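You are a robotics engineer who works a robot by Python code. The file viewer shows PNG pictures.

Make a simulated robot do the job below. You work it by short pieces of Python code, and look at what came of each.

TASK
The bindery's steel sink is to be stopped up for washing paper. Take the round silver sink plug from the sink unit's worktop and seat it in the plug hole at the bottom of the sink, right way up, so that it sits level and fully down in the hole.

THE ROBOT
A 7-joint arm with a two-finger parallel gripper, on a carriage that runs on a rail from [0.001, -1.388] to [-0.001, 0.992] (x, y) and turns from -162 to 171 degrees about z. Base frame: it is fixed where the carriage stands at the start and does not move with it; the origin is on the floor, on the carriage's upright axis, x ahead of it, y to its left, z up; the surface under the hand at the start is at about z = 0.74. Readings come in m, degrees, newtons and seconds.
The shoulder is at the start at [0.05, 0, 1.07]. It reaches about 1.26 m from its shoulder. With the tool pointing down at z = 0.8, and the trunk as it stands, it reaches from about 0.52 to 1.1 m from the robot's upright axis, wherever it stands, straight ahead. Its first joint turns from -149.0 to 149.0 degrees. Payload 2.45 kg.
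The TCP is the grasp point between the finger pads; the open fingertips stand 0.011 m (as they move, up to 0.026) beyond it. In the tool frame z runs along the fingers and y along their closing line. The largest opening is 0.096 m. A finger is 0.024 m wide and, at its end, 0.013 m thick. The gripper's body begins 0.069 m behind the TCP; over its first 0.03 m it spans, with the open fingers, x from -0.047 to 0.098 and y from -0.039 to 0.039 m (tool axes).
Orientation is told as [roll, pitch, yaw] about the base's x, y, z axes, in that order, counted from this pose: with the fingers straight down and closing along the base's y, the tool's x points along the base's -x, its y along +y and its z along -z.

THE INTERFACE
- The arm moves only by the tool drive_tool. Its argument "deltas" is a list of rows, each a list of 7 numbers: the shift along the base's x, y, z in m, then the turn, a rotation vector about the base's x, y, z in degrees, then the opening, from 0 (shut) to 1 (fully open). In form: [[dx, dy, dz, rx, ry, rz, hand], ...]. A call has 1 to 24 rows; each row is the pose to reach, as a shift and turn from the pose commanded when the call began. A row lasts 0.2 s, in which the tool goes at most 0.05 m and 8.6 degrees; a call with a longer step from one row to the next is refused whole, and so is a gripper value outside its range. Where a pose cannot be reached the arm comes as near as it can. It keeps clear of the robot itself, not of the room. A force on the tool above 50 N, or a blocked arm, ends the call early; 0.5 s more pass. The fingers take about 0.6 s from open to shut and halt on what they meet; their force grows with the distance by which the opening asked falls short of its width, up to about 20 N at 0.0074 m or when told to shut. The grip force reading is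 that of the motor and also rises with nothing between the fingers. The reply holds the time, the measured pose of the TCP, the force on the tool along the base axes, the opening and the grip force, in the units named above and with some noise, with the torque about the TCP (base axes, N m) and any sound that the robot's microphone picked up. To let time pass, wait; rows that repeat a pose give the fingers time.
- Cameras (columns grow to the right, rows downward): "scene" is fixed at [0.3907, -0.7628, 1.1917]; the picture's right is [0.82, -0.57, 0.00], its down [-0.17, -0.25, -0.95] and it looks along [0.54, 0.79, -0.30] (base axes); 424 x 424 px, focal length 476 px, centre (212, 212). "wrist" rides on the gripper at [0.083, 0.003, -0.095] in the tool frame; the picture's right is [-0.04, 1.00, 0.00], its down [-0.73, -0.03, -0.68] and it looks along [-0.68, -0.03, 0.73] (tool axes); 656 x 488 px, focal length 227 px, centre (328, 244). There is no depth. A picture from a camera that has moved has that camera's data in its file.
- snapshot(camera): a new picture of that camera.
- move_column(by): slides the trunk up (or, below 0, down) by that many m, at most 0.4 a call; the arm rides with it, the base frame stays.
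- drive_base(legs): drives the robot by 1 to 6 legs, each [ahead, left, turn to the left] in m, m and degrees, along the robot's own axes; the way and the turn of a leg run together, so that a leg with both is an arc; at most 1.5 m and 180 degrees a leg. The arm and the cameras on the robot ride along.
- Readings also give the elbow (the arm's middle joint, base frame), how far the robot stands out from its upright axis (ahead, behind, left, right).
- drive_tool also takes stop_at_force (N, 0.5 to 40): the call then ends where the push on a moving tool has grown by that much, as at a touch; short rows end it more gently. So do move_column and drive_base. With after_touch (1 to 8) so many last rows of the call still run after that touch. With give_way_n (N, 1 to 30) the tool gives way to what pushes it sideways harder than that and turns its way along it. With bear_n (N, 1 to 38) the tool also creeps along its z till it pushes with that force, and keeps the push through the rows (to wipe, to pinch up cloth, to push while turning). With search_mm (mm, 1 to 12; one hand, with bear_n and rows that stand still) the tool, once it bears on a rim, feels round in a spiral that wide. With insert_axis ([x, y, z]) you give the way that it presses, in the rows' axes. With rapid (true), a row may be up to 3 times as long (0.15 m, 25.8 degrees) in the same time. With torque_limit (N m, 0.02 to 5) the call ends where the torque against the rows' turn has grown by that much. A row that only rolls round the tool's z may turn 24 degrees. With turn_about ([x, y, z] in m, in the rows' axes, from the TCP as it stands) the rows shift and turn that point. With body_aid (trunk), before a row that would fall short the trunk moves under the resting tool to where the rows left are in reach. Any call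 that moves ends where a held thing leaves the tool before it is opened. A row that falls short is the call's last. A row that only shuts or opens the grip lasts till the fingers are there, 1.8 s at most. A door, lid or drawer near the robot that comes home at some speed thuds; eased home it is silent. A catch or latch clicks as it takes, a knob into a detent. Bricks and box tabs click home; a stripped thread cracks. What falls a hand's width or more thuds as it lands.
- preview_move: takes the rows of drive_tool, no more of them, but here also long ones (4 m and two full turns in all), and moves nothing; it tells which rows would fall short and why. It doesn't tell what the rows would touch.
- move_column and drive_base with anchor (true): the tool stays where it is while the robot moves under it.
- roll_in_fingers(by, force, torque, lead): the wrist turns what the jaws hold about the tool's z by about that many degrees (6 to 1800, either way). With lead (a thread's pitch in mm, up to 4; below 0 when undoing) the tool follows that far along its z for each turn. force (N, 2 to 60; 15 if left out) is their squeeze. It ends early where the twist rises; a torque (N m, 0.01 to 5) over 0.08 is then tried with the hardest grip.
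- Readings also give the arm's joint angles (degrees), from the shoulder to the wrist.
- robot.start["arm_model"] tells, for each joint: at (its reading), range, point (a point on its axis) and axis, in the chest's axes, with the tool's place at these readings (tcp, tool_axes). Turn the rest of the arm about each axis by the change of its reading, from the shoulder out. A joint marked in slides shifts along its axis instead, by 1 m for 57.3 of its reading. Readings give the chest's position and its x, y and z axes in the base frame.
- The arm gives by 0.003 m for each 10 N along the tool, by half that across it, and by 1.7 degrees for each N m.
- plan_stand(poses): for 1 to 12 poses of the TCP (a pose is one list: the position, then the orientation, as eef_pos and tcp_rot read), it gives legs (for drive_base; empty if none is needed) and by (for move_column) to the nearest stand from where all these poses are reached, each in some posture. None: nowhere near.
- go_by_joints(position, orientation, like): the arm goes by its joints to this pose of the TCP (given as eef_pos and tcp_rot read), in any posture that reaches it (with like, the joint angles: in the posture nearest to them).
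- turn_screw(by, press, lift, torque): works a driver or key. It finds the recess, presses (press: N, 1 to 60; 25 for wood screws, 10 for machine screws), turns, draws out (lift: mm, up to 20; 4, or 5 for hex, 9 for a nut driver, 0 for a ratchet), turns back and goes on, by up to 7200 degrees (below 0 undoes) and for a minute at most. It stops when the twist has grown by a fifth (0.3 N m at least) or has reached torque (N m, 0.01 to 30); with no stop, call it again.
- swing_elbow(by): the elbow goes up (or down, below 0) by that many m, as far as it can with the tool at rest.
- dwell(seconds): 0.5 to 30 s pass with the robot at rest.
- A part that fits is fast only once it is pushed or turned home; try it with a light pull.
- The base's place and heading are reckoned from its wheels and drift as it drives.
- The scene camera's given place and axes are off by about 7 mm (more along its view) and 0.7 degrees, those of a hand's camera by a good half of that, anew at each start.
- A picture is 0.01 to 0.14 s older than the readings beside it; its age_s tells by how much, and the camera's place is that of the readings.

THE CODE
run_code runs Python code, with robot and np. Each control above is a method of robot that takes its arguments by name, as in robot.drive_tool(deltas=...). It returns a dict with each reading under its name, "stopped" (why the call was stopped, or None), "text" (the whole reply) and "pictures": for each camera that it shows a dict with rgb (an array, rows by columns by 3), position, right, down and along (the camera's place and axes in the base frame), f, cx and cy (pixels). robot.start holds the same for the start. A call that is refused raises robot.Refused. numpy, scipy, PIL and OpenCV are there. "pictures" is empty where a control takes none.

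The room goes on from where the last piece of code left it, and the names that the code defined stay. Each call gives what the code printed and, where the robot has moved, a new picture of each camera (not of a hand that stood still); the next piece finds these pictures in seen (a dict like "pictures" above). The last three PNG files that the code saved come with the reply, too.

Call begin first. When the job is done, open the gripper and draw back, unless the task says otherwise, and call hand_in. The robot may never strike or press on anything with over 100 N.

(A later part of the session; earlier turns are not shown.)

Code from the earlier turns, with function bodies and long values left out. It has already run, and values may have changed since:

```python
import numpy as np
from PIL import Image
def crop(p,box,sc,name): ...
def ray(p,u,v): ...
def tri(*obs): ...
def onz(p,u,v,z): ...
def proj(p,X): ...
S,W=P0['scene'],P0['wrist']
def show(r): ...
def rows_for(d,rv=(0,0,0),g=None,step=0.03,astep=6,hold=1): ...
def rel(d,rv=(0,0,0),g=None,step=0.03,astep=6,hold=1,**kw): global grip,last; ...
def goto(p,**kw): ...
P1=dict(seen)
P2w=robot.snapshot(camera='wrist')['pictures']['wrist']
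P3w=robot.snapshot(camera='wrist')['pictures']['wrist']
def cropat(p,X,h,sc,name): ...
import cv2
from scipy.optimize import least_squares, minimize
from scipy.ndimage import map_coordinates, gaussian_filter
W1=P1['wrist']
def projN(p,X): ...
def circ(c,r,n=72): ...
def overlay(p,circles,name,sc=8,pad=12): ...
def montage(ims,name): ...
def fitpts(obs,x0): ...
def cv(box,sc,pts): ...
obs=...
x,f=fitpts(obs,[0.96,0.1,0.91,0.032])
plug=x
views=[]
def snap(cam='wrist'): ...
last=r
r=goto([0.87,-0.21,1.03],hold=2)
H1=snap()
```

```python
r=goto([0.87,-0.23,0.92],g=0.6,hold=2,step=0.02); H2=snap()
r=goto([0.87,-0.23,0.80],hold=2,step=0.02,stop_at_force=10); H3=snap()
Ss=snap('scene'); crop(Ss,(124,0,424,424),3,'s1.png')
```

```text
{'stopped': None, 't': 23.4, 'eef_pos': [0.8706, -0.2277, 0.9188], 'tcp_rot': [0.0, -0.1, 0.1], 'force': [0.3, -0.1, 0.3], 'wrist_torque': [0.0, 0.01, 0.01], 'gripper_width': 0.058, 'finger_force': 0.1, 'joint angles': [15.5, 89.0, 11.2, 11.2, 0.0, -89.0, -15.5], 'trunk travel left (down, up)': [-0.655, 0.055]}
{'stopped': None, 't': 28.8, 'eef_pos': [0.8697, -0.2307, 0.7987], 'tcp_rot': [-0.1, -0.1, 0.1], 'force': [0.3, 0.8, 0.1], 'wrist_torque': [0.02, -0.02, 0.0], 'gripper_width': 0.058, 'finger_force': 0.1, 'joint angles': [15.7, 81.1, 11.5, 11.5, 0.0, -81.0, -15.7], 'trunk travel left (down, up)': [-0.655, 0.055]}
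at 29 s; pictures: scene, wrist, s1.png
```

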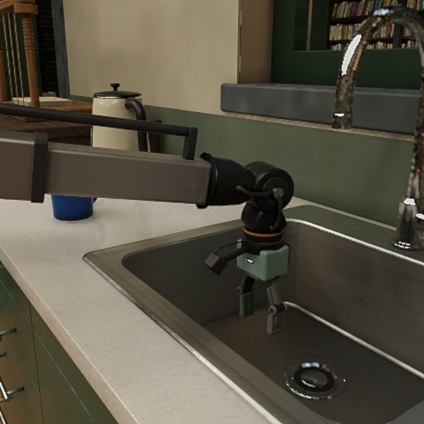

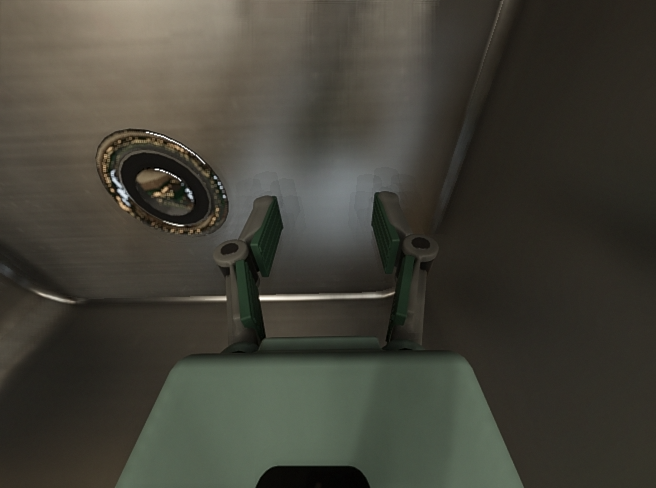

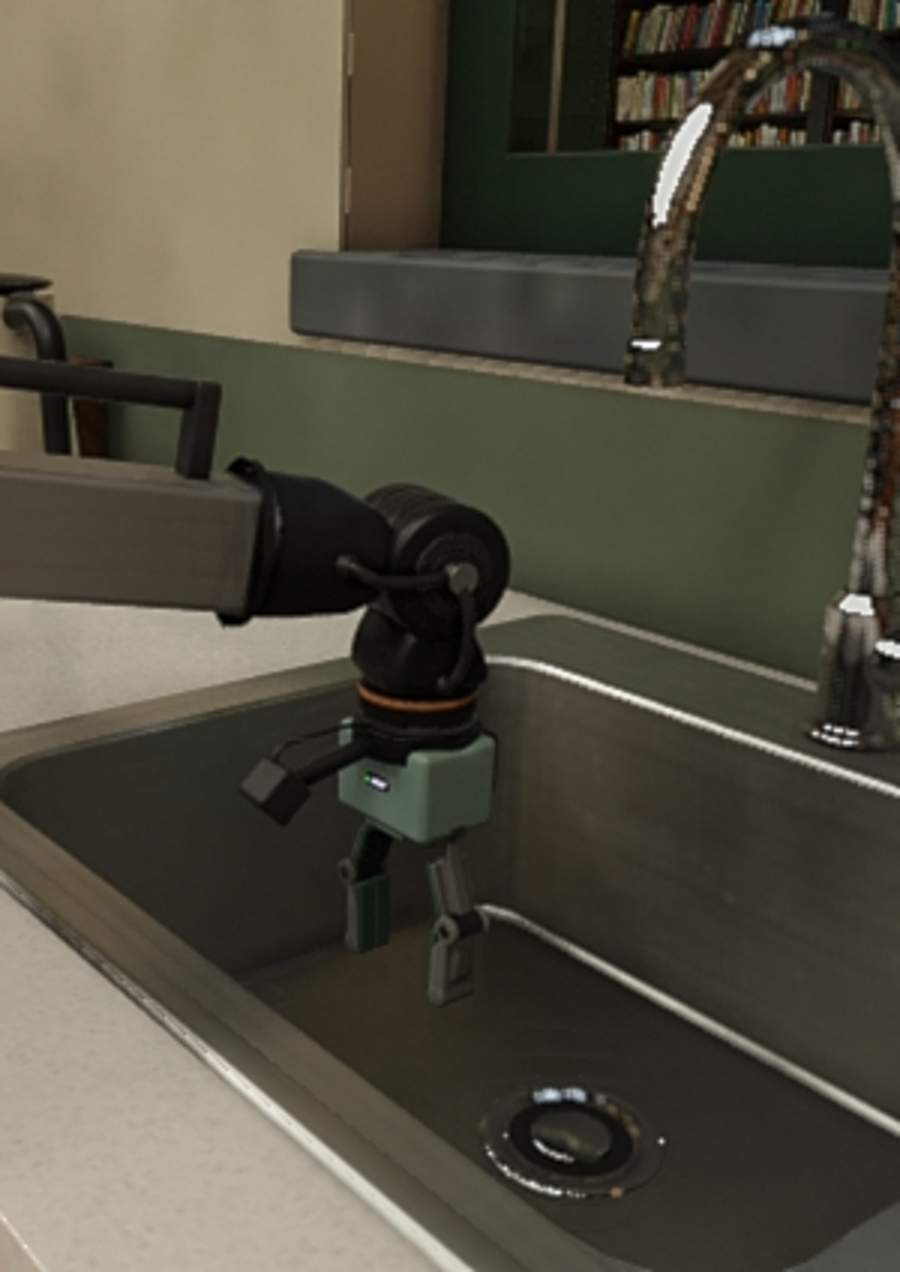

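```python
r=goto([0.872,-0.30,0.80],g=0.9,hold=3,step=0.02,stop_at_force=10); H4=snap()
r=goto([0.872,-0.354,0.80],hold=3,step=0.02,stop_at_force=10); H5=snap()
cropat(H5,[0.872,-0.354,0.735],75,7,'h5.png')
cropat(H3,[0.872,-0.354,0.735],75,7,'h3.png')
```

```text
{'stopped': None, 't': 32.3, 'eef_pos': [0.8724, -0.3005, 0.8016], 'tcp_rot': [-0.1, -0.1, 0.1], 'force': [-0.2, 0.8, 0.1], 'wrist_torque': [-0.02, 0.0, 0.02], 'gripper_width': 0.0859, 'finger_force': 0.0, 'joint angles': [20.0, 81.5, 12.2, 12.2, 0.0, -81.4, -20.0], 'trunk travel left (down, up)': [-0.655, 0.055]}
{'stopped': None, 't': 35.2, 'eef_pos': [0.8719, -0.3536, 0.7999], 'tcp_rot': [-0.1, -0.1, 0.1], 'force': [0.0, 0.6, 0.7], 'wrist_torque': [0.04, 0.01, -0.02], 'gripper_width': 0.0859, 'finger_force': 0.0, 'joint angles': [23.2, 81.6, 12.7, 12.7, 0.0, -81.5, -23.2], 'trunk travel left (down, up)': [-0.655, 0.055]}
h5.png (250, 106, 400, 256) 7
h3.png (94, 114, 244, 264) 7
at 35 s; pictures: scene, wrist, h5.png, h3.png
```

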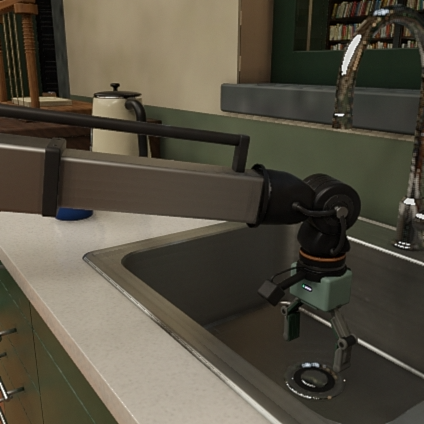

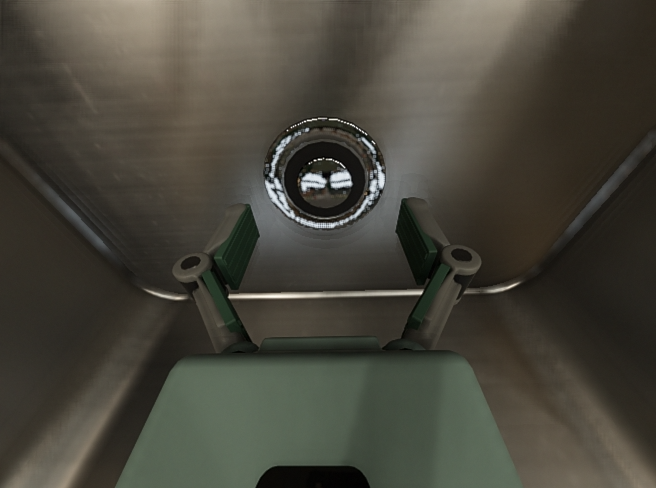

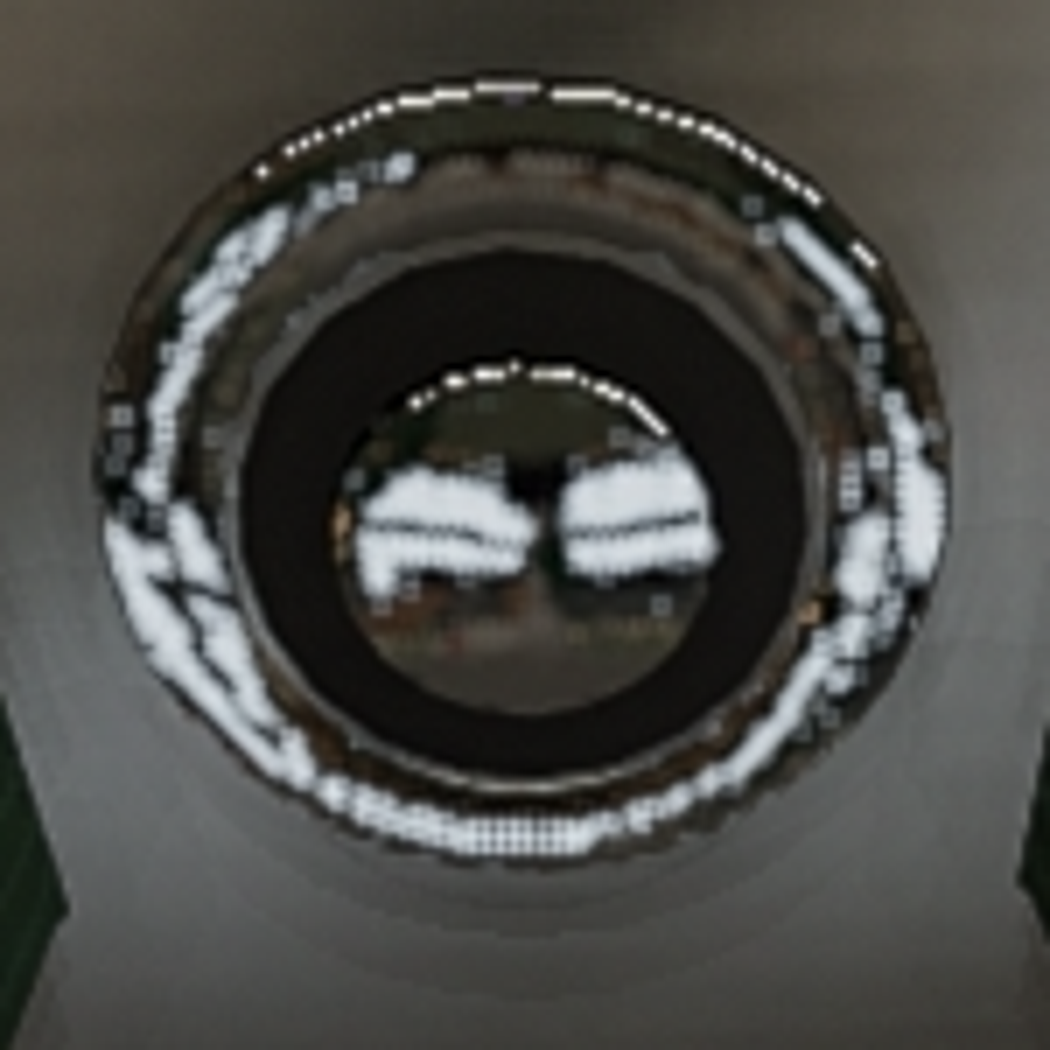

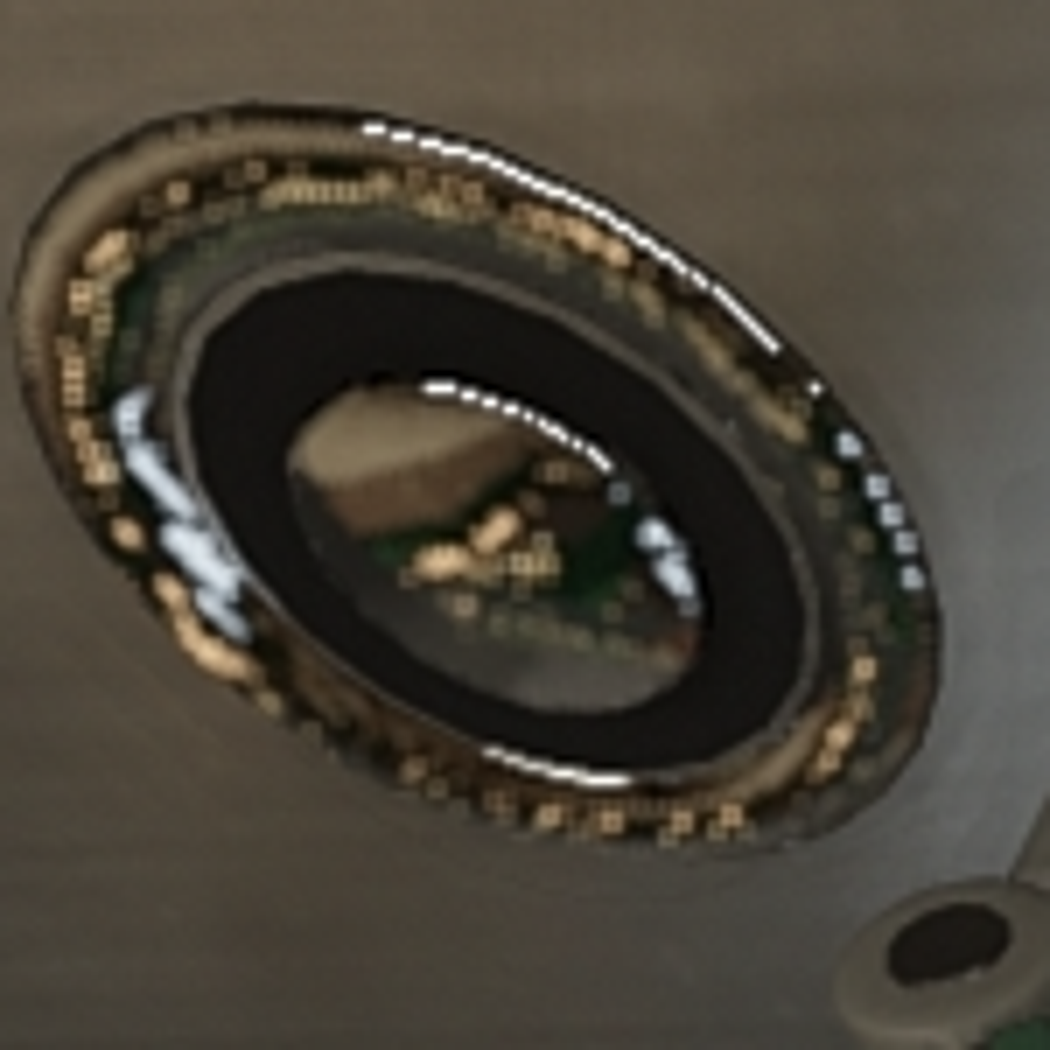

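```python
b5=(250,106);b3=(94,114)
outer=[(H5,cv(b5,7,[(515,72),(952,470),(530,870),(96,480),(220,195),(830,195),(820,760),(240,755)])),
       (H3,cv(b3,7,[(260,100),(12,320),(944,650),(720,850),(620,200),(280,720),(830,390),(90,550)]))]
black=[(H5,cv(b5,7,[(515,250),(806,520),(530,778),(240,520),(320,325),(720,325),(730,700),(330,705)])),
       (H3,cv(b3,7,[(350,270),(190,410),(806,640),(630,770),(580,335),(370,680),(740,480),(250,570)]))]
inner=[(H5,cv(b5,7,[(520,360),(720,540),(530,718),(333,535)])),
       (H3,cv(b3,7,[(400,380),(286,470),(705,620),(575,715)]))]
F={}
for n,o in (('outer',outer),('black',black),('inner',inner)):
    x,f=fitpts(o,[0.872,-0.354,0.735,0.03]);F[n]=x;print(n,x,f)
montage([overlay(p,[(x[:3],x[3]) for x in F.values()],None,4) for p in (H1,H2,H4,H5)],'hh.png')
print(H5['eef'],H5['position'])
```

```text
outer [ 0.8714 -0.3543  0.7388  0.0454] [ 0.2 -0.1  0.5  0.5 -0.1 -0.  -0.1 -0.7 -0.5 -0.8  0.6 -0.7  0.5  0.1
 -0.4  1. ]
black [ 0.8723 -0.3547  0.7383  0.0306] [ 0.6 -0.1  0.2  0.1  0.6  0.4  0.3  0.  -0.2 -0.6  0.2  0.1 -0.3 -0.2
 -0.9 -0.2]
inner [ 0.8723 -0.3544  0.7404  0.0208] [ 0.7  0.  -0.1  0.1 -0.5 -0.3 -0.2  0.3]
[ 0.8719 -0.3536  0.7999] [ 0.7881 -0.3489  0.8961]
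at 35 s; pictures: hh.png
```

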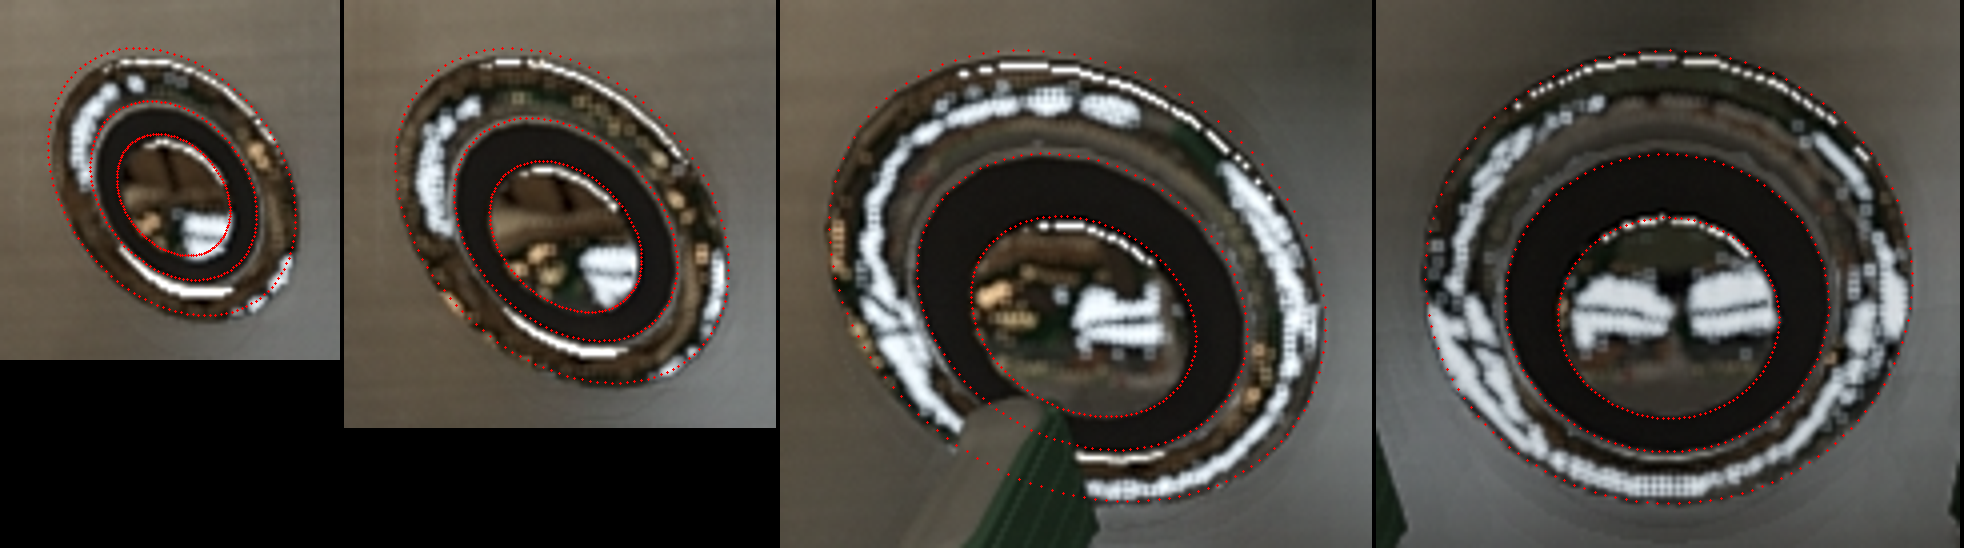

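```python
rel([0,0,0],[0,0,90],hold=3,astep=7); H6=snap()
rel([0,0,0],[0,0,-90],hold=0,astep=7)
rel([0,0,0],[0,0,-90],hold=3,astep=7); H7=snap()
rel([0,0,0],[0,0,90],hold=3,astep=7); H8=snap()
def blackfit(p,c,z):
    g=gaussian_filter(p['rgb'].astype(float).mean(2),0.5);pts=[]
    for a in np.linspace(0,2*np.pi,72,endpoint=False):
        rr=np.linspace(0.026,0.035,46)
        X=np.stack([c[0]+rr*np.cos(a),c[1]+rr*np.sin(a),np.full(len(rr),z)],-1);q=projN(p,X)
        v=map_coordinates(g,[q[:,1]-.5,q[:,0]-.5],order=1)
        i0=np.argmin(v[:15]);j=np.where(v[i0:]>v[i0]+14)[0]
        if len(j): pts.append(X[i0+j[0],:2])
    pts=np.array(pts)
    f=least_squares(lambda x:(np.hypot(*(pts-x[:2]).T)-x[2])*1000,[c[0],c[1],0.03],loss='soft_l1',f_scale=0.3)
    return f.x,len(pts),np.std(f.fun)
for p in (H5,H6,H7,H8): print(p['rot'],p['eef'],blackfit(p,[0.8723,-0.3547],0.7383))
montage([overlay(p,[(x[:3],x[3]) for x in F.values()],None,4) for p in (H6,H7,H8)],'hh2.png')
```

```text
{'stopped': None, 't': 38.5, 'eef_pos': [0.871, -0.3521, 0.7999], 'tcp_rot': [0.0, -0.1, 90.1], 'force': [0.3, -0.8, -0.4], 'wrist_torque': [0.0, -0.02, 0.0], 'gripper_width': 0.0859, 'finger_force': 0.1, 'joint angles': [23.3, 81.6, 12.7, 12.7, 0.1, -81.6, -113.4], 'trunk travel left (down, up)': [-0.655, 0.055]}
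{'stopped': None, 't': 41.8, 'eef_pos': [0.8707, -0.352, 0.8001], 'tcp_rot': [-0.1, -0.1, -0.2], 'force': [0.1, 0.5, 0.6], 'wrist_torque': [0.04, 0.01, 0.01], 'gripper_width': 0.0859, 'finger_force': 0.0, 'joint angles': [23.3, 81.6, 12.7, 12.7, 0.0, -81.5, -23.2], 'trunk travel left (down, up)': [-0.655, 0.055]}
{'stopped': None, 't': 45.1, 'eef_pos': [0.8709, -0.3517, 0.8], 'tcp_rot': [-0.2, -0.1, -89.9], 'force': [-0.8, 0.9, 0.0], 'wrist_torque': [-0.01, 0.02, 0.01], 'gripper_width': 0.0859, 'finger_force': 0.0, 'joint angles': [23.2, 81.6, 12.7, 12.7, -0.1, -81.7, 66.9], 'trunk travel left (down, up)': [-0.655, 0.055]}
{'stopped': None, 't': 48.4, 'eef_pos': [0.8706, -0.3517, 0.8], 'tcp_rot': [-0.1, 0.0, -0.1], 'force': [-0.5, -0.4, -0.7], 'wrist_torque': [0.0, 0.02, 0.0], 'gripper_width': 0.0859, 'finger_force': 0.0, 'joint angles': [23.2, 81.6, 12.7, 12.7, 0.0, -81.4, -23.2], 'trunk travel left (down, up)': [-0.655, 0.055]}
[-0.1 -0.1  0.1] [ 0.8719 -0.3536  0.7999] (array([ 0.8719, -0.3547,  0.0306]), 72, np.float64(0.20167709871426504))
[ 0.  -0.1 90.1] [ 0.871  -0.3521  0.7999] (array([ 0.872 , -0.354 ,  0.0305]), 72, np.float64(0.1666874932177426))
[ -0.2  -0.1 -89.9] [ 0.8709 -0.3517  0.8   ] (array([ 0.8726, -0.3527,  0.0301]), 72, np.float64(0.19598064063910015))
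[-0.1  0.  -0.1] [ 0.8706 -0.3517  0.8   ] (array([ 0.8731, -0.3554,  0.0306]), 72, np.float64(0.18692757646384484))
at 48 s; pictures: scene, wrist, hh2.png
```

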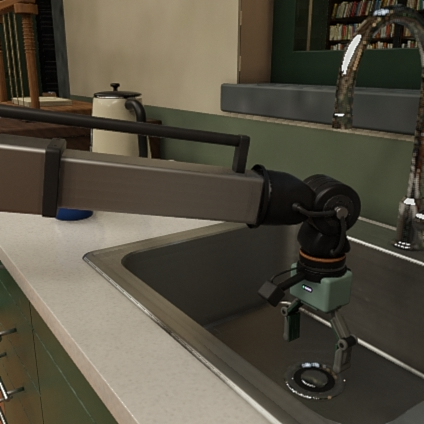

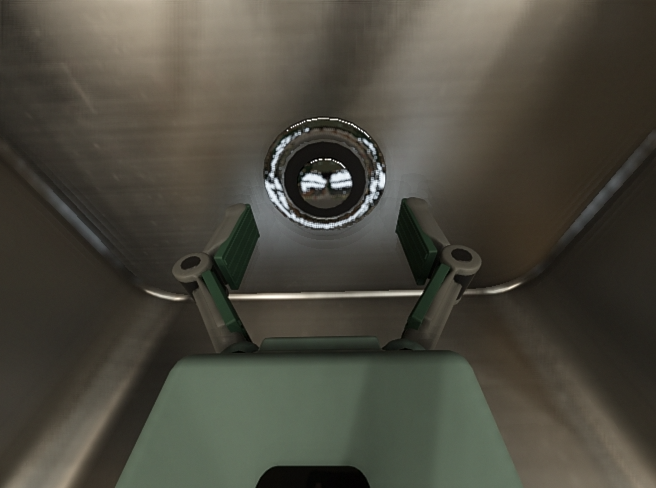

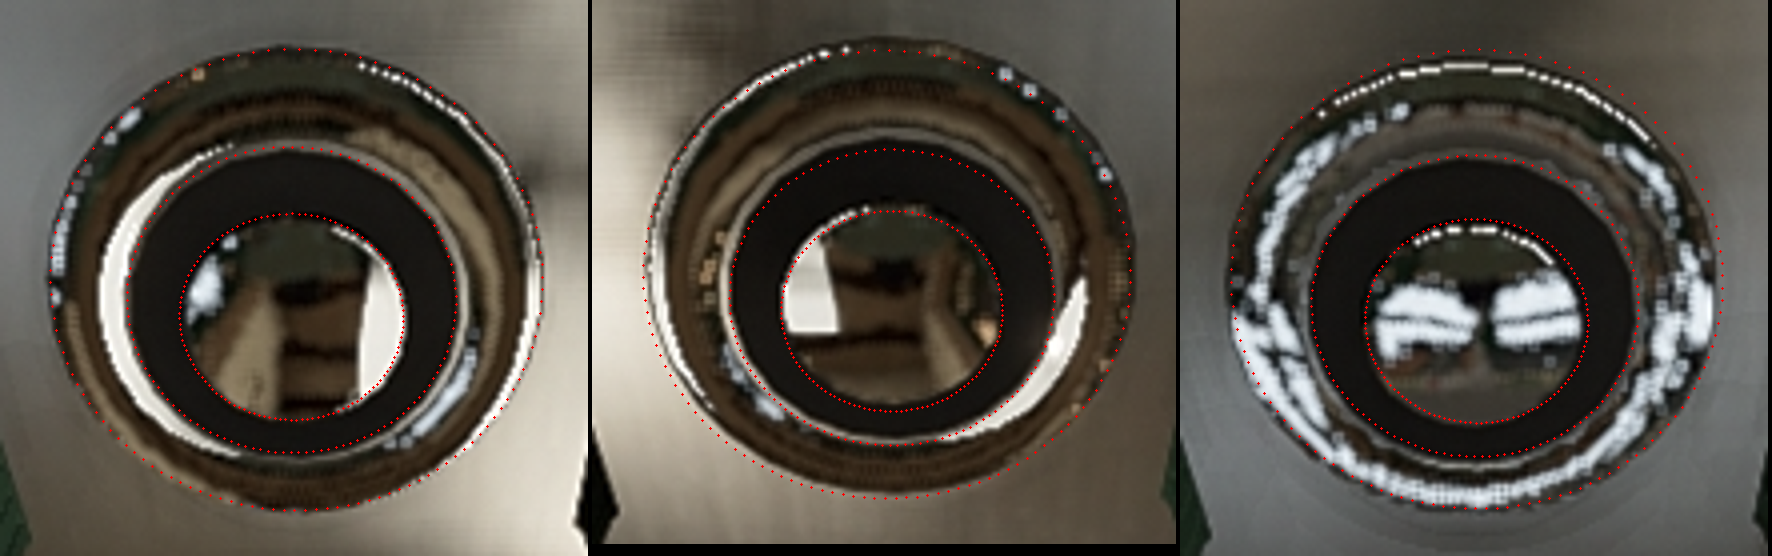

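```python
hole=np.array([0.8723,-0.354,0.7383])
r=goto([0.87,-0.23,0.80],g=0.45,hold=1,step=0.025)
r=goto([0.87,-0.23,1.02],hold=1)
r=goto([0.9695,0.098,1.02],hold=1)
r=goto([0.9695,0.098,0.975],hold=3,step=0.015)
G1=snap();G1s=snap('scene')
crop(G1s,(165,140,235,210),12,'g1.png')
cropat(G1,[0.9695,0.098,0.93],85,6,'g2.png')
```

```text
{'stopped': None, 't': 50.0, 'eef_pos': [0.8723, -0.2312, 0.8004], 'tcp_rot': [-0.1, 0.0, -0.1], 'force': [0.5, -0.4, -0.3], 'wrist_torque': [-0.03, -0.02, 0.03], 'gripper_width': 0.0435, 'finger_force': 0.1, 'joint angles': [15.6, 81.2, 11.6, 11.6, -0.1, -81.1, -15.6], 'trunk travel left (down, up)': [-0.655, 0.055]}
{'stopped': None, 't': 52.1, 'eef_pos': [0.8704, -0.2295, 1.0189], 'tcp_rot': [0.0, 0.0, -0.1], 'force': [0.7, 0.5, -1.1], 'wrist_torque': [-0.01, 0.0, -0.02], 'gripper_width': 0.0435, 'finger_force': 0.0, 'joint angles': [15.6, 95.9, 11.3, 11.3, 0.0, -95.8, -15.6], 'trunk travel left (down, up)': [-0.655, 0.055]}
{'stopped': None, 't': 55.0, 'eef_pos': [0.9677, 0.097, 1.0202], 'tcp_rot': [-0.1, 0.0, -0.1], 'force': [0.0, 0.7, -0.9], 'wrist_torque': [0.0, 0.06, 0.01], 'gripper_width': 0.0435, 'finger_force': 0.0, 'joint angles': [-6.1, 95.4, 13.4, 13.4, -0.1, -95.4, 6.0], 'trunk travel left (down, up)': [-0.655, 0.055]}
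{'stopped': None, 't': 56.4, 'eef_pos': [0.9689, 0.0997, 0.9751], 'tcp_rot': [0.0, 0.0, -0.1], 'force': [0.5, -0.5, -0.8], 'wrist_torque': [-0.01, -0.01, 0.01], 'gripper_width': 0.0435, 'finger_force': 0.1, 'joint angles': [-6.1, 92.7, 13.3, 13.3, 0.0, -92.6, 6.1], 'trunk travel left (down, up)': [-0.655, 0.055]}
g2.png (241, 107, 411, 277) 6
at 56 s; pictures: scene, wrist, g1.png, g2.png
```

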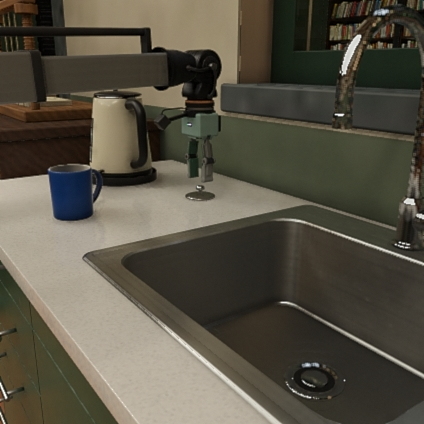

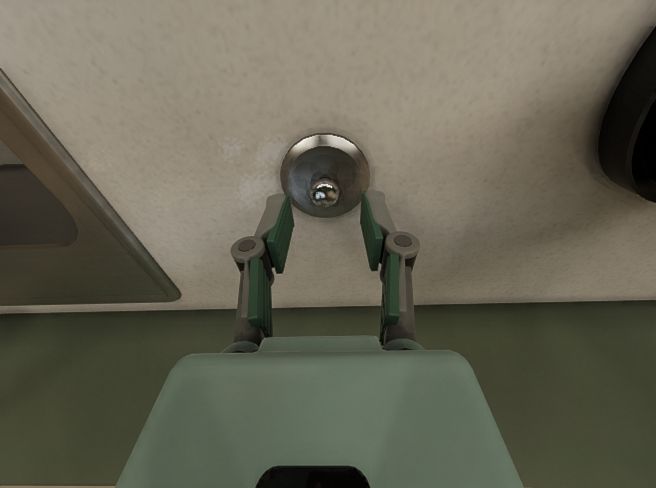

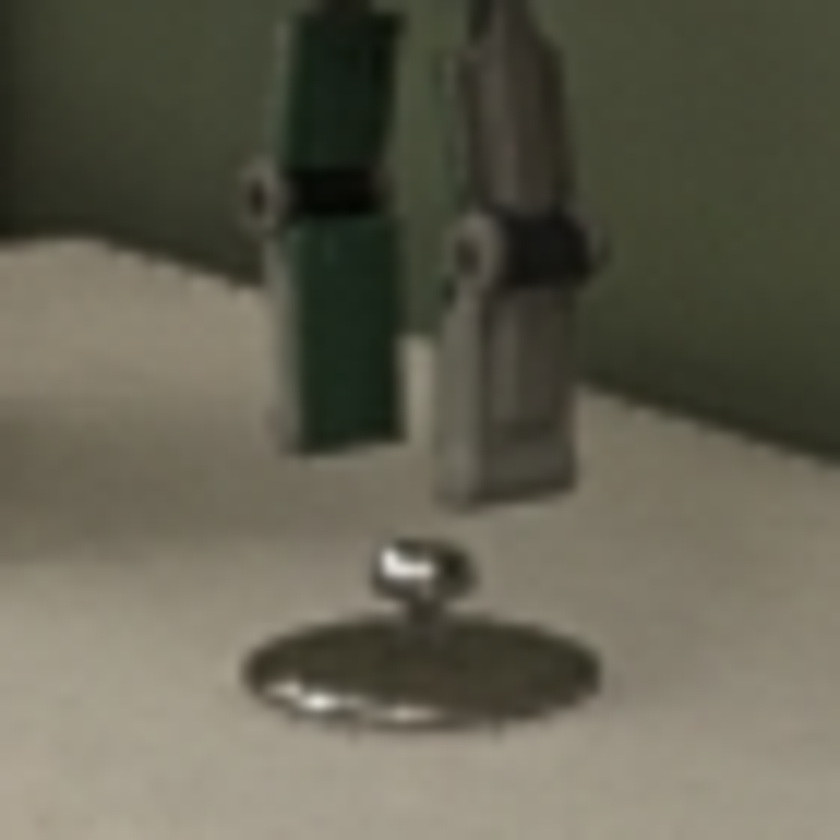

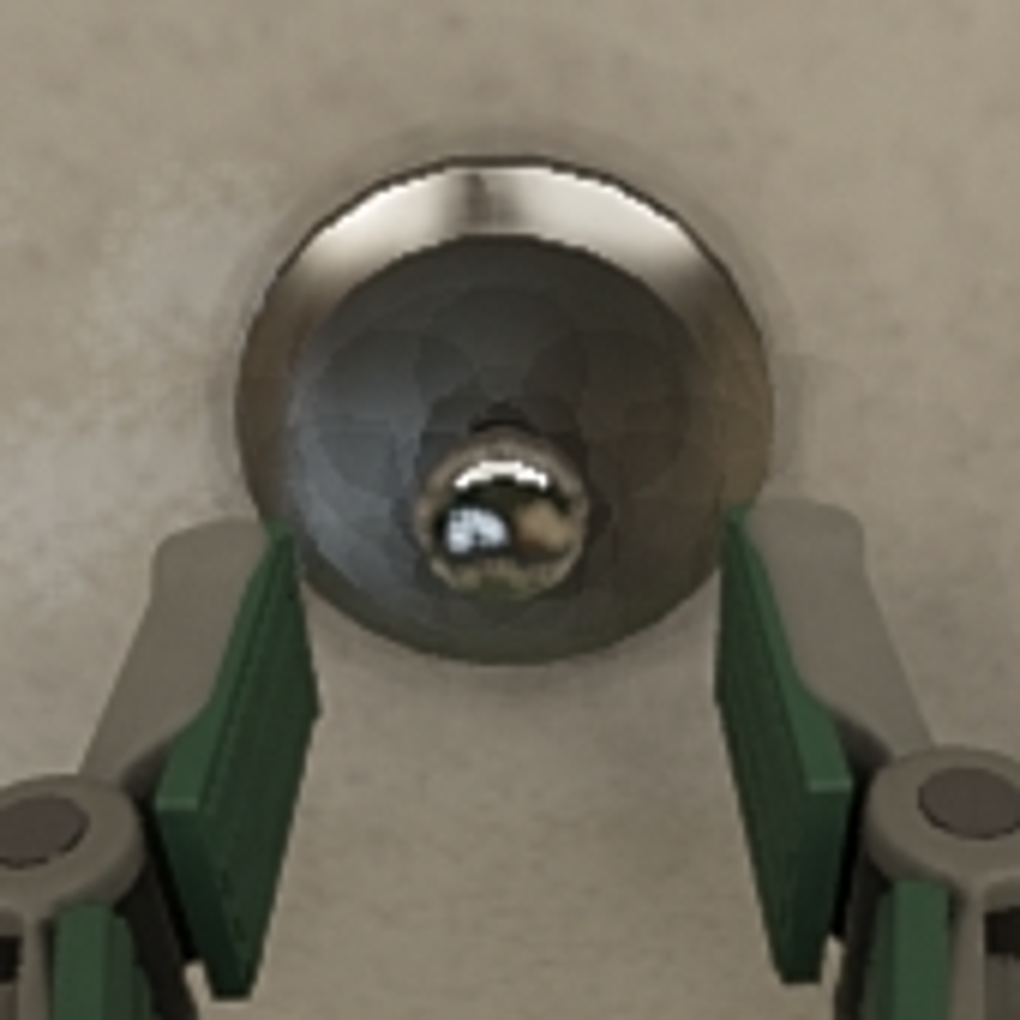

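```python
r=rel([0.0003,-0.0005,-0.031],g=0.36,hold=3,step=0.006,stop_at_force=4)
G2=snap();G2s=snap('scene')
crop(G2s,(165,150,235,220),12,'g3.png')
cropat(G2,[0.9695,0.098,0.93],85,6,'g4.png')
```

```text
{'stopped': None, 't': 58.5, 'eef_pos': [0.9697, 0.0966, 0.9437], 'tcp_rot': [0.0, 0.0, -0.1], 'force': [0.6, -0.4, -0.7], 'wrist_torque': [0.01, 0.01, -0.05], 'gripper_width': 0.0342, 'finger_force': 0.0, 'joint angles': [-6.0, 90.7, 13.3, 13.3, 0.0, -90.6, 6.0], 'trunk travel left (down, up)': [-0.655, 0.055]}
g4.png (244, 135, 414, 305) 6
at 58 s; pictures: scene, wrist, g3.png, g4.png
```

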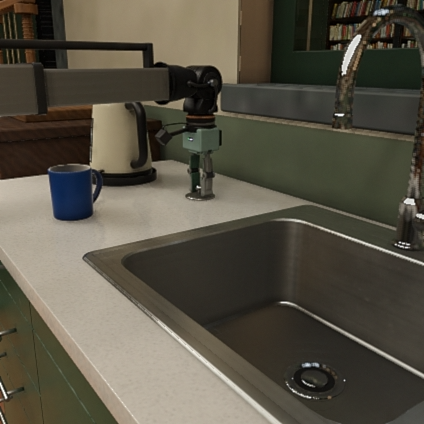

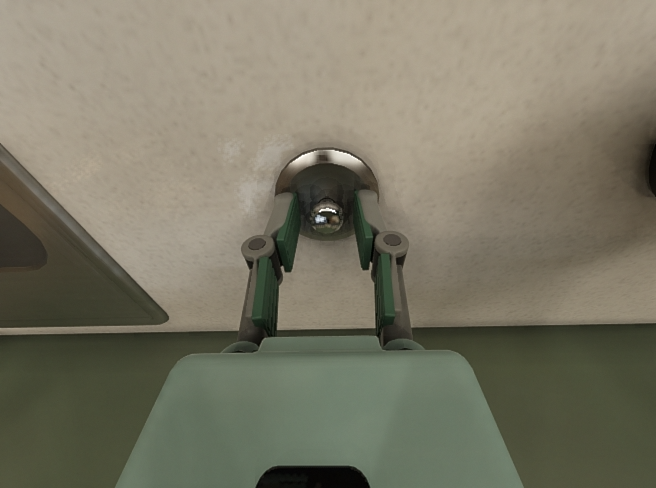

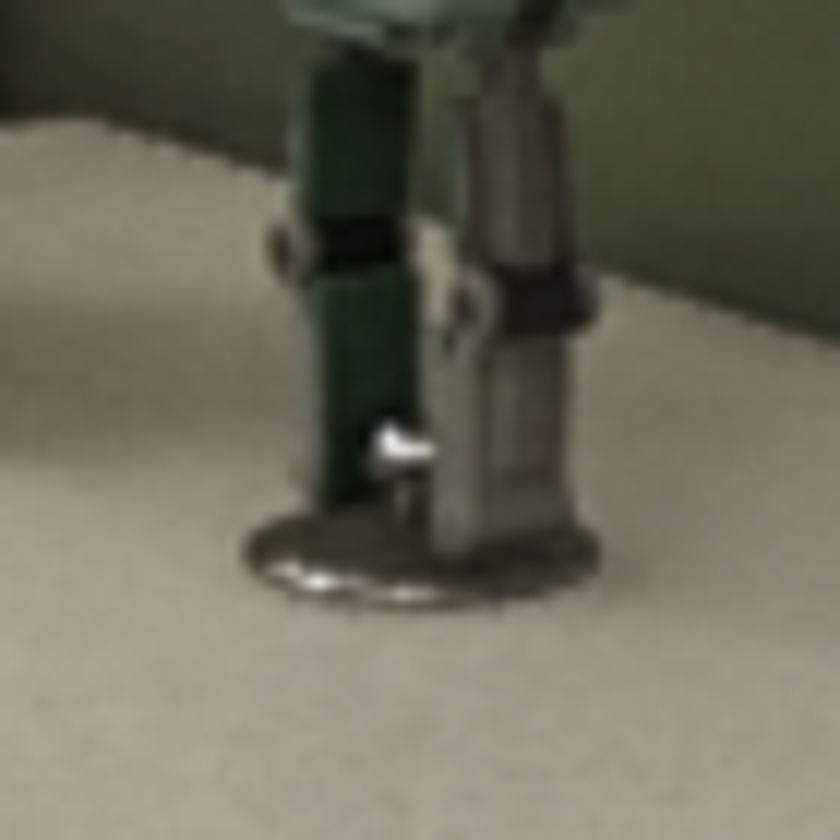

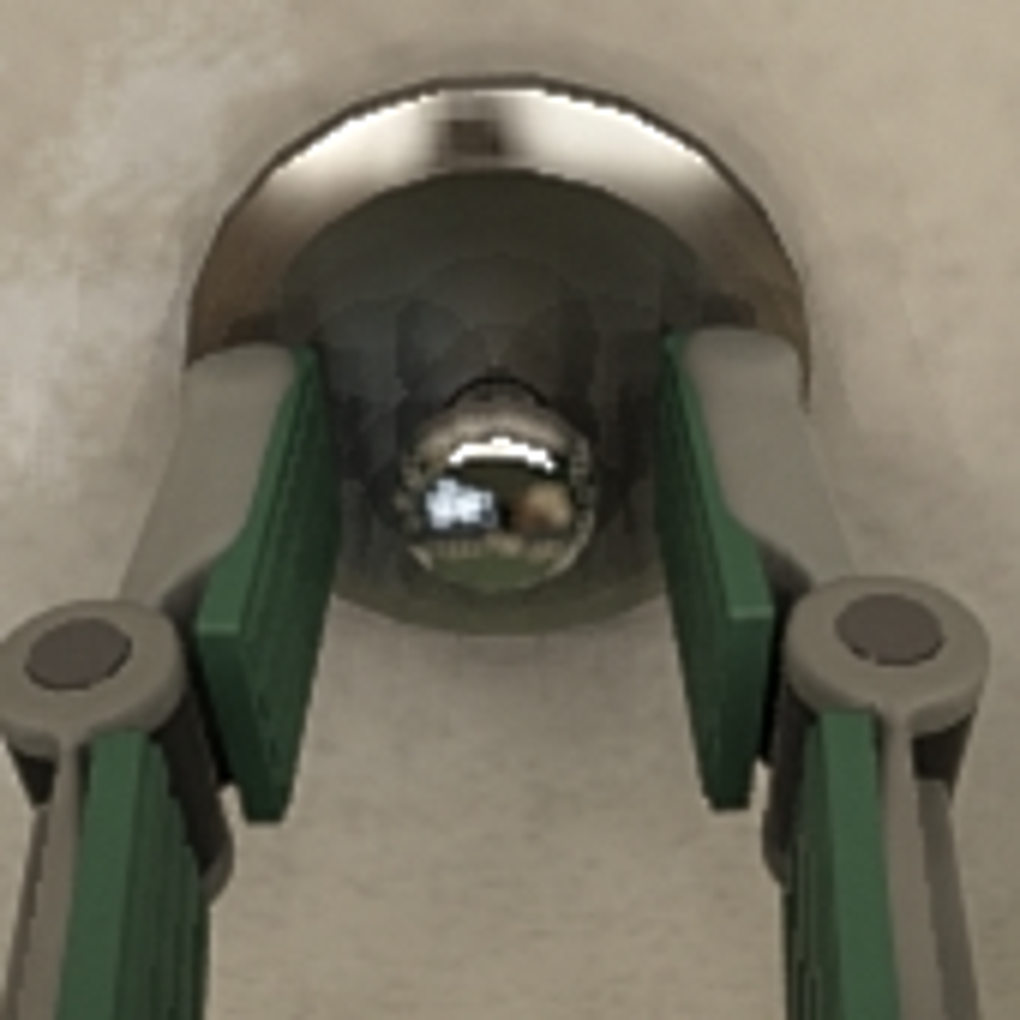

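```python
r=rel([-0.0015,0,-0.0005],hold=2)
r=robot.drive_tool(deltas=[[0,0,0,0,0,0,g] for g in (0.28,0.22,0.16,0.1,0.0,0.0,0.0)]);grip=0.0;last=r;show(r)
G3=snap(); grasp=G3['eef']
r=rel([0,0,0.04],hold=3,step=0.008)
G4=snap();G4s=snap('scene')
crop(G4s,(165,140,235,210),12,'g5.png')
montage([np.array(Image.fromarray(p['rgb']).crop((255,130,400,275)).resize((725,725),Image.BICUBIC)) for p in (G3,G4)],'g6.png')
```

```text
{'stopped': None, 't': 59.1, 'eef_pos': [0.969, 0.0974, 0.9432], 'tcp_rot': [0.0, 0.0, -0.1], 'force': [-0.1, 0.1, -0.2], 'wrist_torque': [-0.03, 0.03, 0.02], 'gripper_width': 0.0342, 'finger_force': 0.1, 'joint angles': [-6.0, 90.7, 13.3, 13.3, -0.1, -90.6, 6.0], 'trunk travel left (down, up)': [-0.655, 0.055]}
{'stopped': None, 't': 61.9, 'eef_pos': [0.9688, 0.0977, 0.9433], 'tcp_rot': [0.0, 0.0, -0.1], 'force': [1.0, -0.1, -0.2], 'wrist_torque': [-0.02, -0.02, 0.02], 'gripper_width': 0.0204, 'finger_force': 20.2, 'joint angles': [-6.0, 90.7, 13.3, 13.3, 0.0, -90.6, 6.0], 'trunk travel left (down, up)': [-0.655, 0.055]}
{'stopped': None, 't': 63.6, 'eef_pos': [0.9696, 0.0975, 0.983], 'tcp_rot': [0.0, 0.0, -0.1], 'force': [0.1, 0.0, -0.7], 'wrist_torque': [-0.01, -0.03, 0.0], 'gripper_width': 0.0204, 'finger_force': 19.8, 'joint angles': [-6.1, 93.2, 13.3, 13.3, 0.0, -93.1, 6.1], 'trunk travel left (down, up)': [-0.655, 0.055]}
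at 64 s; pictures: scene, wrist, g5.png, g6.png
```

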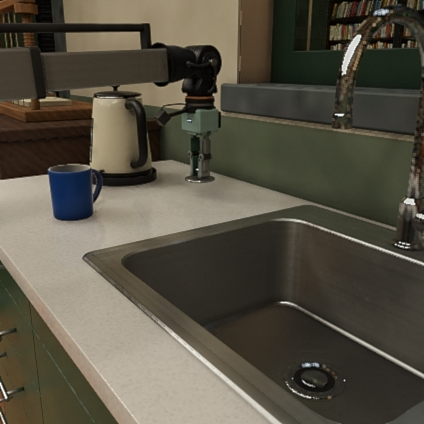

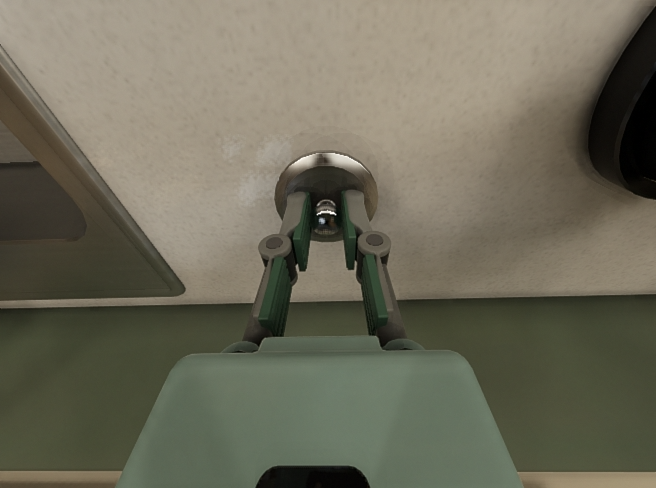

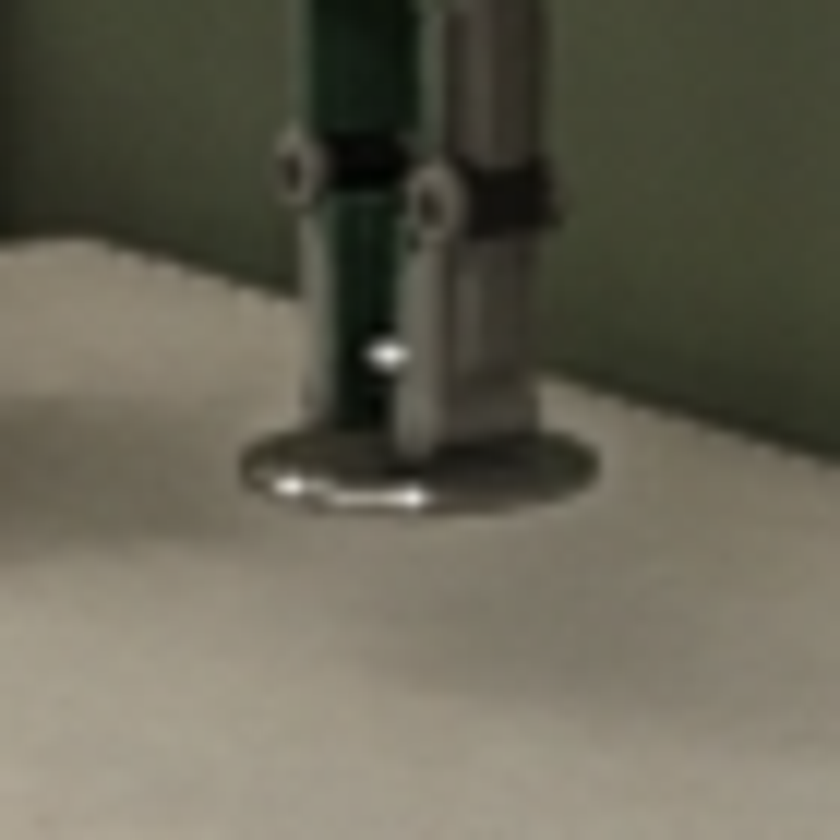

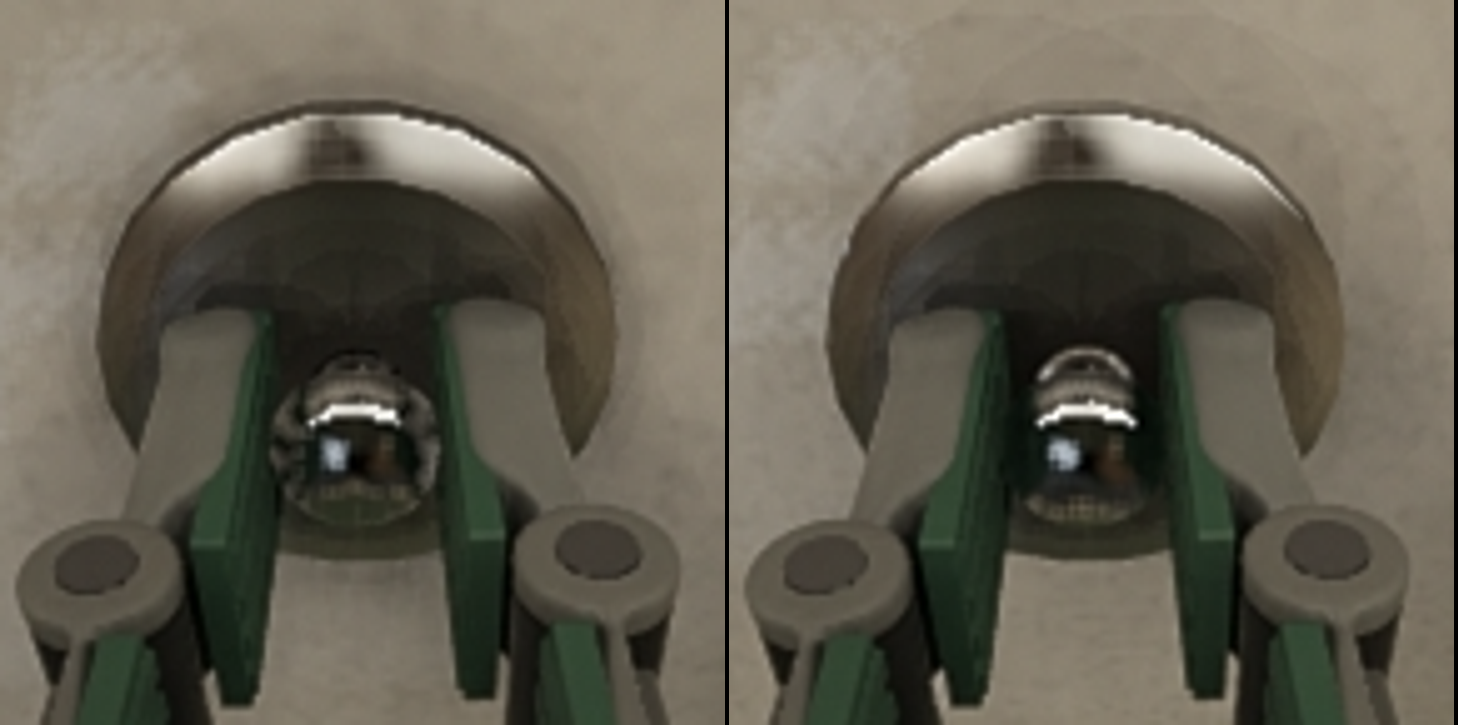

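```python
r=goto([0.95,0.05,1.08],hold=0,step=0.02)
r=goto([0.87,-0.20,1.14],hold=3,step=0.02)
U=snap('scene');Uw=snap()
cropat(U,U['eef']+[0,0,-0.03],35,12,'u1.png')
```

```text
{'stopped': None, 't': 65.4, 'eef_pos': [0.9482, 0.0517, 1.0818], 'tcp_rot': [0.0, 0.1, 0.0], 'force': [-0.5, 0.4, -0.1], 'wrist_torque': [0.0, -0.02, 0.01], 'gripper_width': 0.0204, 'finger_force': 19.8, 'joint angles': [-3.3, 99.4, 12.9, 12.9, 0.0, -99.4, 3.2], 'trunk travel left (down, up)': [-0.655, 0.055]}
{'stopped': None, 't': 68.9, 'eef_pos': [0.8715, -0.2019, 1.1379], 'tcp_rot': [0.0, 0.0, -0.1], 'force': [0.3, -1.1, -1.2], 'wrist_torque': [-0.01, 0.0, 0.01], 'gripper_width': 0.0204, 'finger_force': 20.3, 'joint angles': [13.8, 103.6, 11.8, 11.8, 0.0, -103.6, -13.8], 'trunk travel left (down, up)': [-0.655, 0.055]}
u1.png (227, 84, 297, 154) 12
at 69 s; pictures: scene, wrist, u1.png
```

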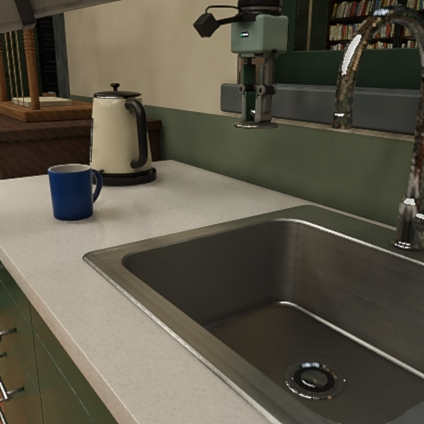

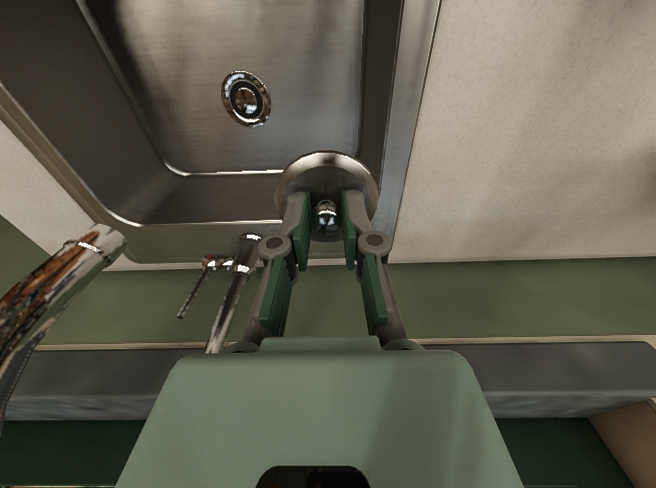

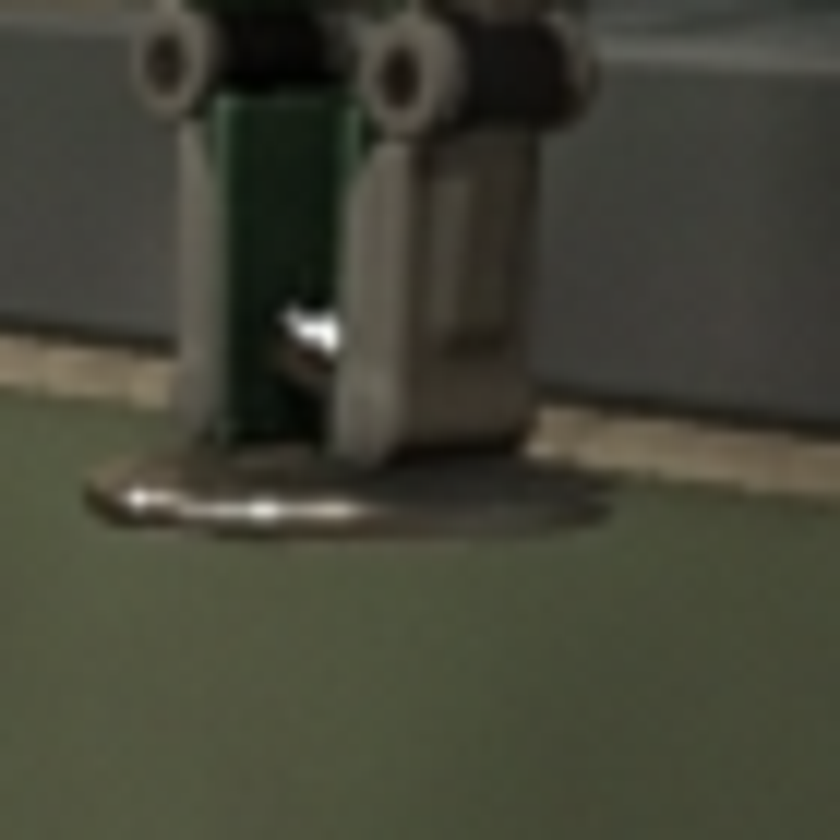

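```python
r=goto([0.87,-0.225,0.92],hold=0,step=0.02)
r=goto([0.87,-0.23,0.805],hold=1,step=0.015)
r=goto([0.872,-0.354,0.805],hold=3,step=0.015)
A1=snap();A1s=snap('scene')
# plug rim in hand
rimpts=cv((255,130),5,[(355,100),(97,345),(617,335),(170,178),(545,175),(135,455),(580,455),(355,561)])
def fitfix(p,pts,z):
    Q=np.array([onz(p,u,v,z)[:2] for u,v in pts])
    f=least_squares(lambda x:(np.hypot(*(Q-x[:2]).T)-x[2])*1000,[*Q.mean(0),0.034]);return f.x,np.round(f.fun,1)
for dz in (0.030,0.032,0.034):
    for p in (G3,G4,A1):
        x,f=fitfix(p,rimpts,p['eef'][2]-dz);print(dz,x[:2]-p['eef'][:2],x[2])
cropat(A1,hole,80,6,'a1.png')
crop(A1s,(270,320,360,410),10,'a2.png')
```

```text
{'stopped': None, 't': 71.7, 'eef_pos': [0.8694, -0.225, 0.9209], 'tcp_rot': [0.0, 0.0, -0.1], 'force': [0.4, -0.4, -1.3], 'wrist_torque': [0.0, 0.01, 0.02], 'gripper_width': 0.0204, 'finger_force': 19.7, 'joint angles': [15.3, 89.3, 11.2, 11.2, 0.0, -89.2, -15.4], 'trunk travel left (down, up)': [-0.655, 0.055]}
{'stopped': None, 't': 73.8, 'eef_pos': [0.8696, -0.2277, 0.8061], 'tcp_rot': [0.0, 0.1, -0.1], 'force': [-0.7, 0.2, -0.3], 'wrist_torque': [-0.02, 0.01, 0.04], 'gripper_width': 0.0204, 'finger_force': 20.0, 'joint angles': [15.6, 81.5, 11.4, 11.4, 0.0, -81.5, -15.6], 'trunk travel left (down, up)': [-0.655, 0.055]}
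{'stopped': None, 't': 76.3, 'eef_pos': [0.8731, -0.3559, 0.8041], 'tcp_rot': [0.0, 0.0, -0.1], 'force': [-0.2, 0.1, -0.8], 'wrist_torque': [-0.02, -0.04, 0.0], 'gripper_width': 0.0204, 'finger_force': 19.9, 'joint angles': [23.4, 81.8, 12.7, 12.7, 0.0, -81.8, -23.4], 'trunk travel left (down, up)': [-0.655, 0.055]}
0.03 [-0.0014 -0.0012] 0.03391857629443761
0.03 [-0.0031  0.0005] 0.033898643832947335
0.03 [-0.0024 -0.0005] 0.033627192680040115
0.032 [-0.0001 -0.0012] 0.03445441478242558
0.032 [-0.0018  0.0005] 0.03443416743214116
0.032 [-0.0011 -0.0006] 0.03416308419677547
0.034 [ 0.0012 -0.0013] 0.03499025327041203
0.034 [-0.0005  0.0004] 0.0349696910313253
0.034 [ 0.0002 -0.0006] 0.03469897571353194
a1.png (249, 99, 409, 259) 6
at 76 s; pictures: scene, wrist, a1.png, a2.png
```

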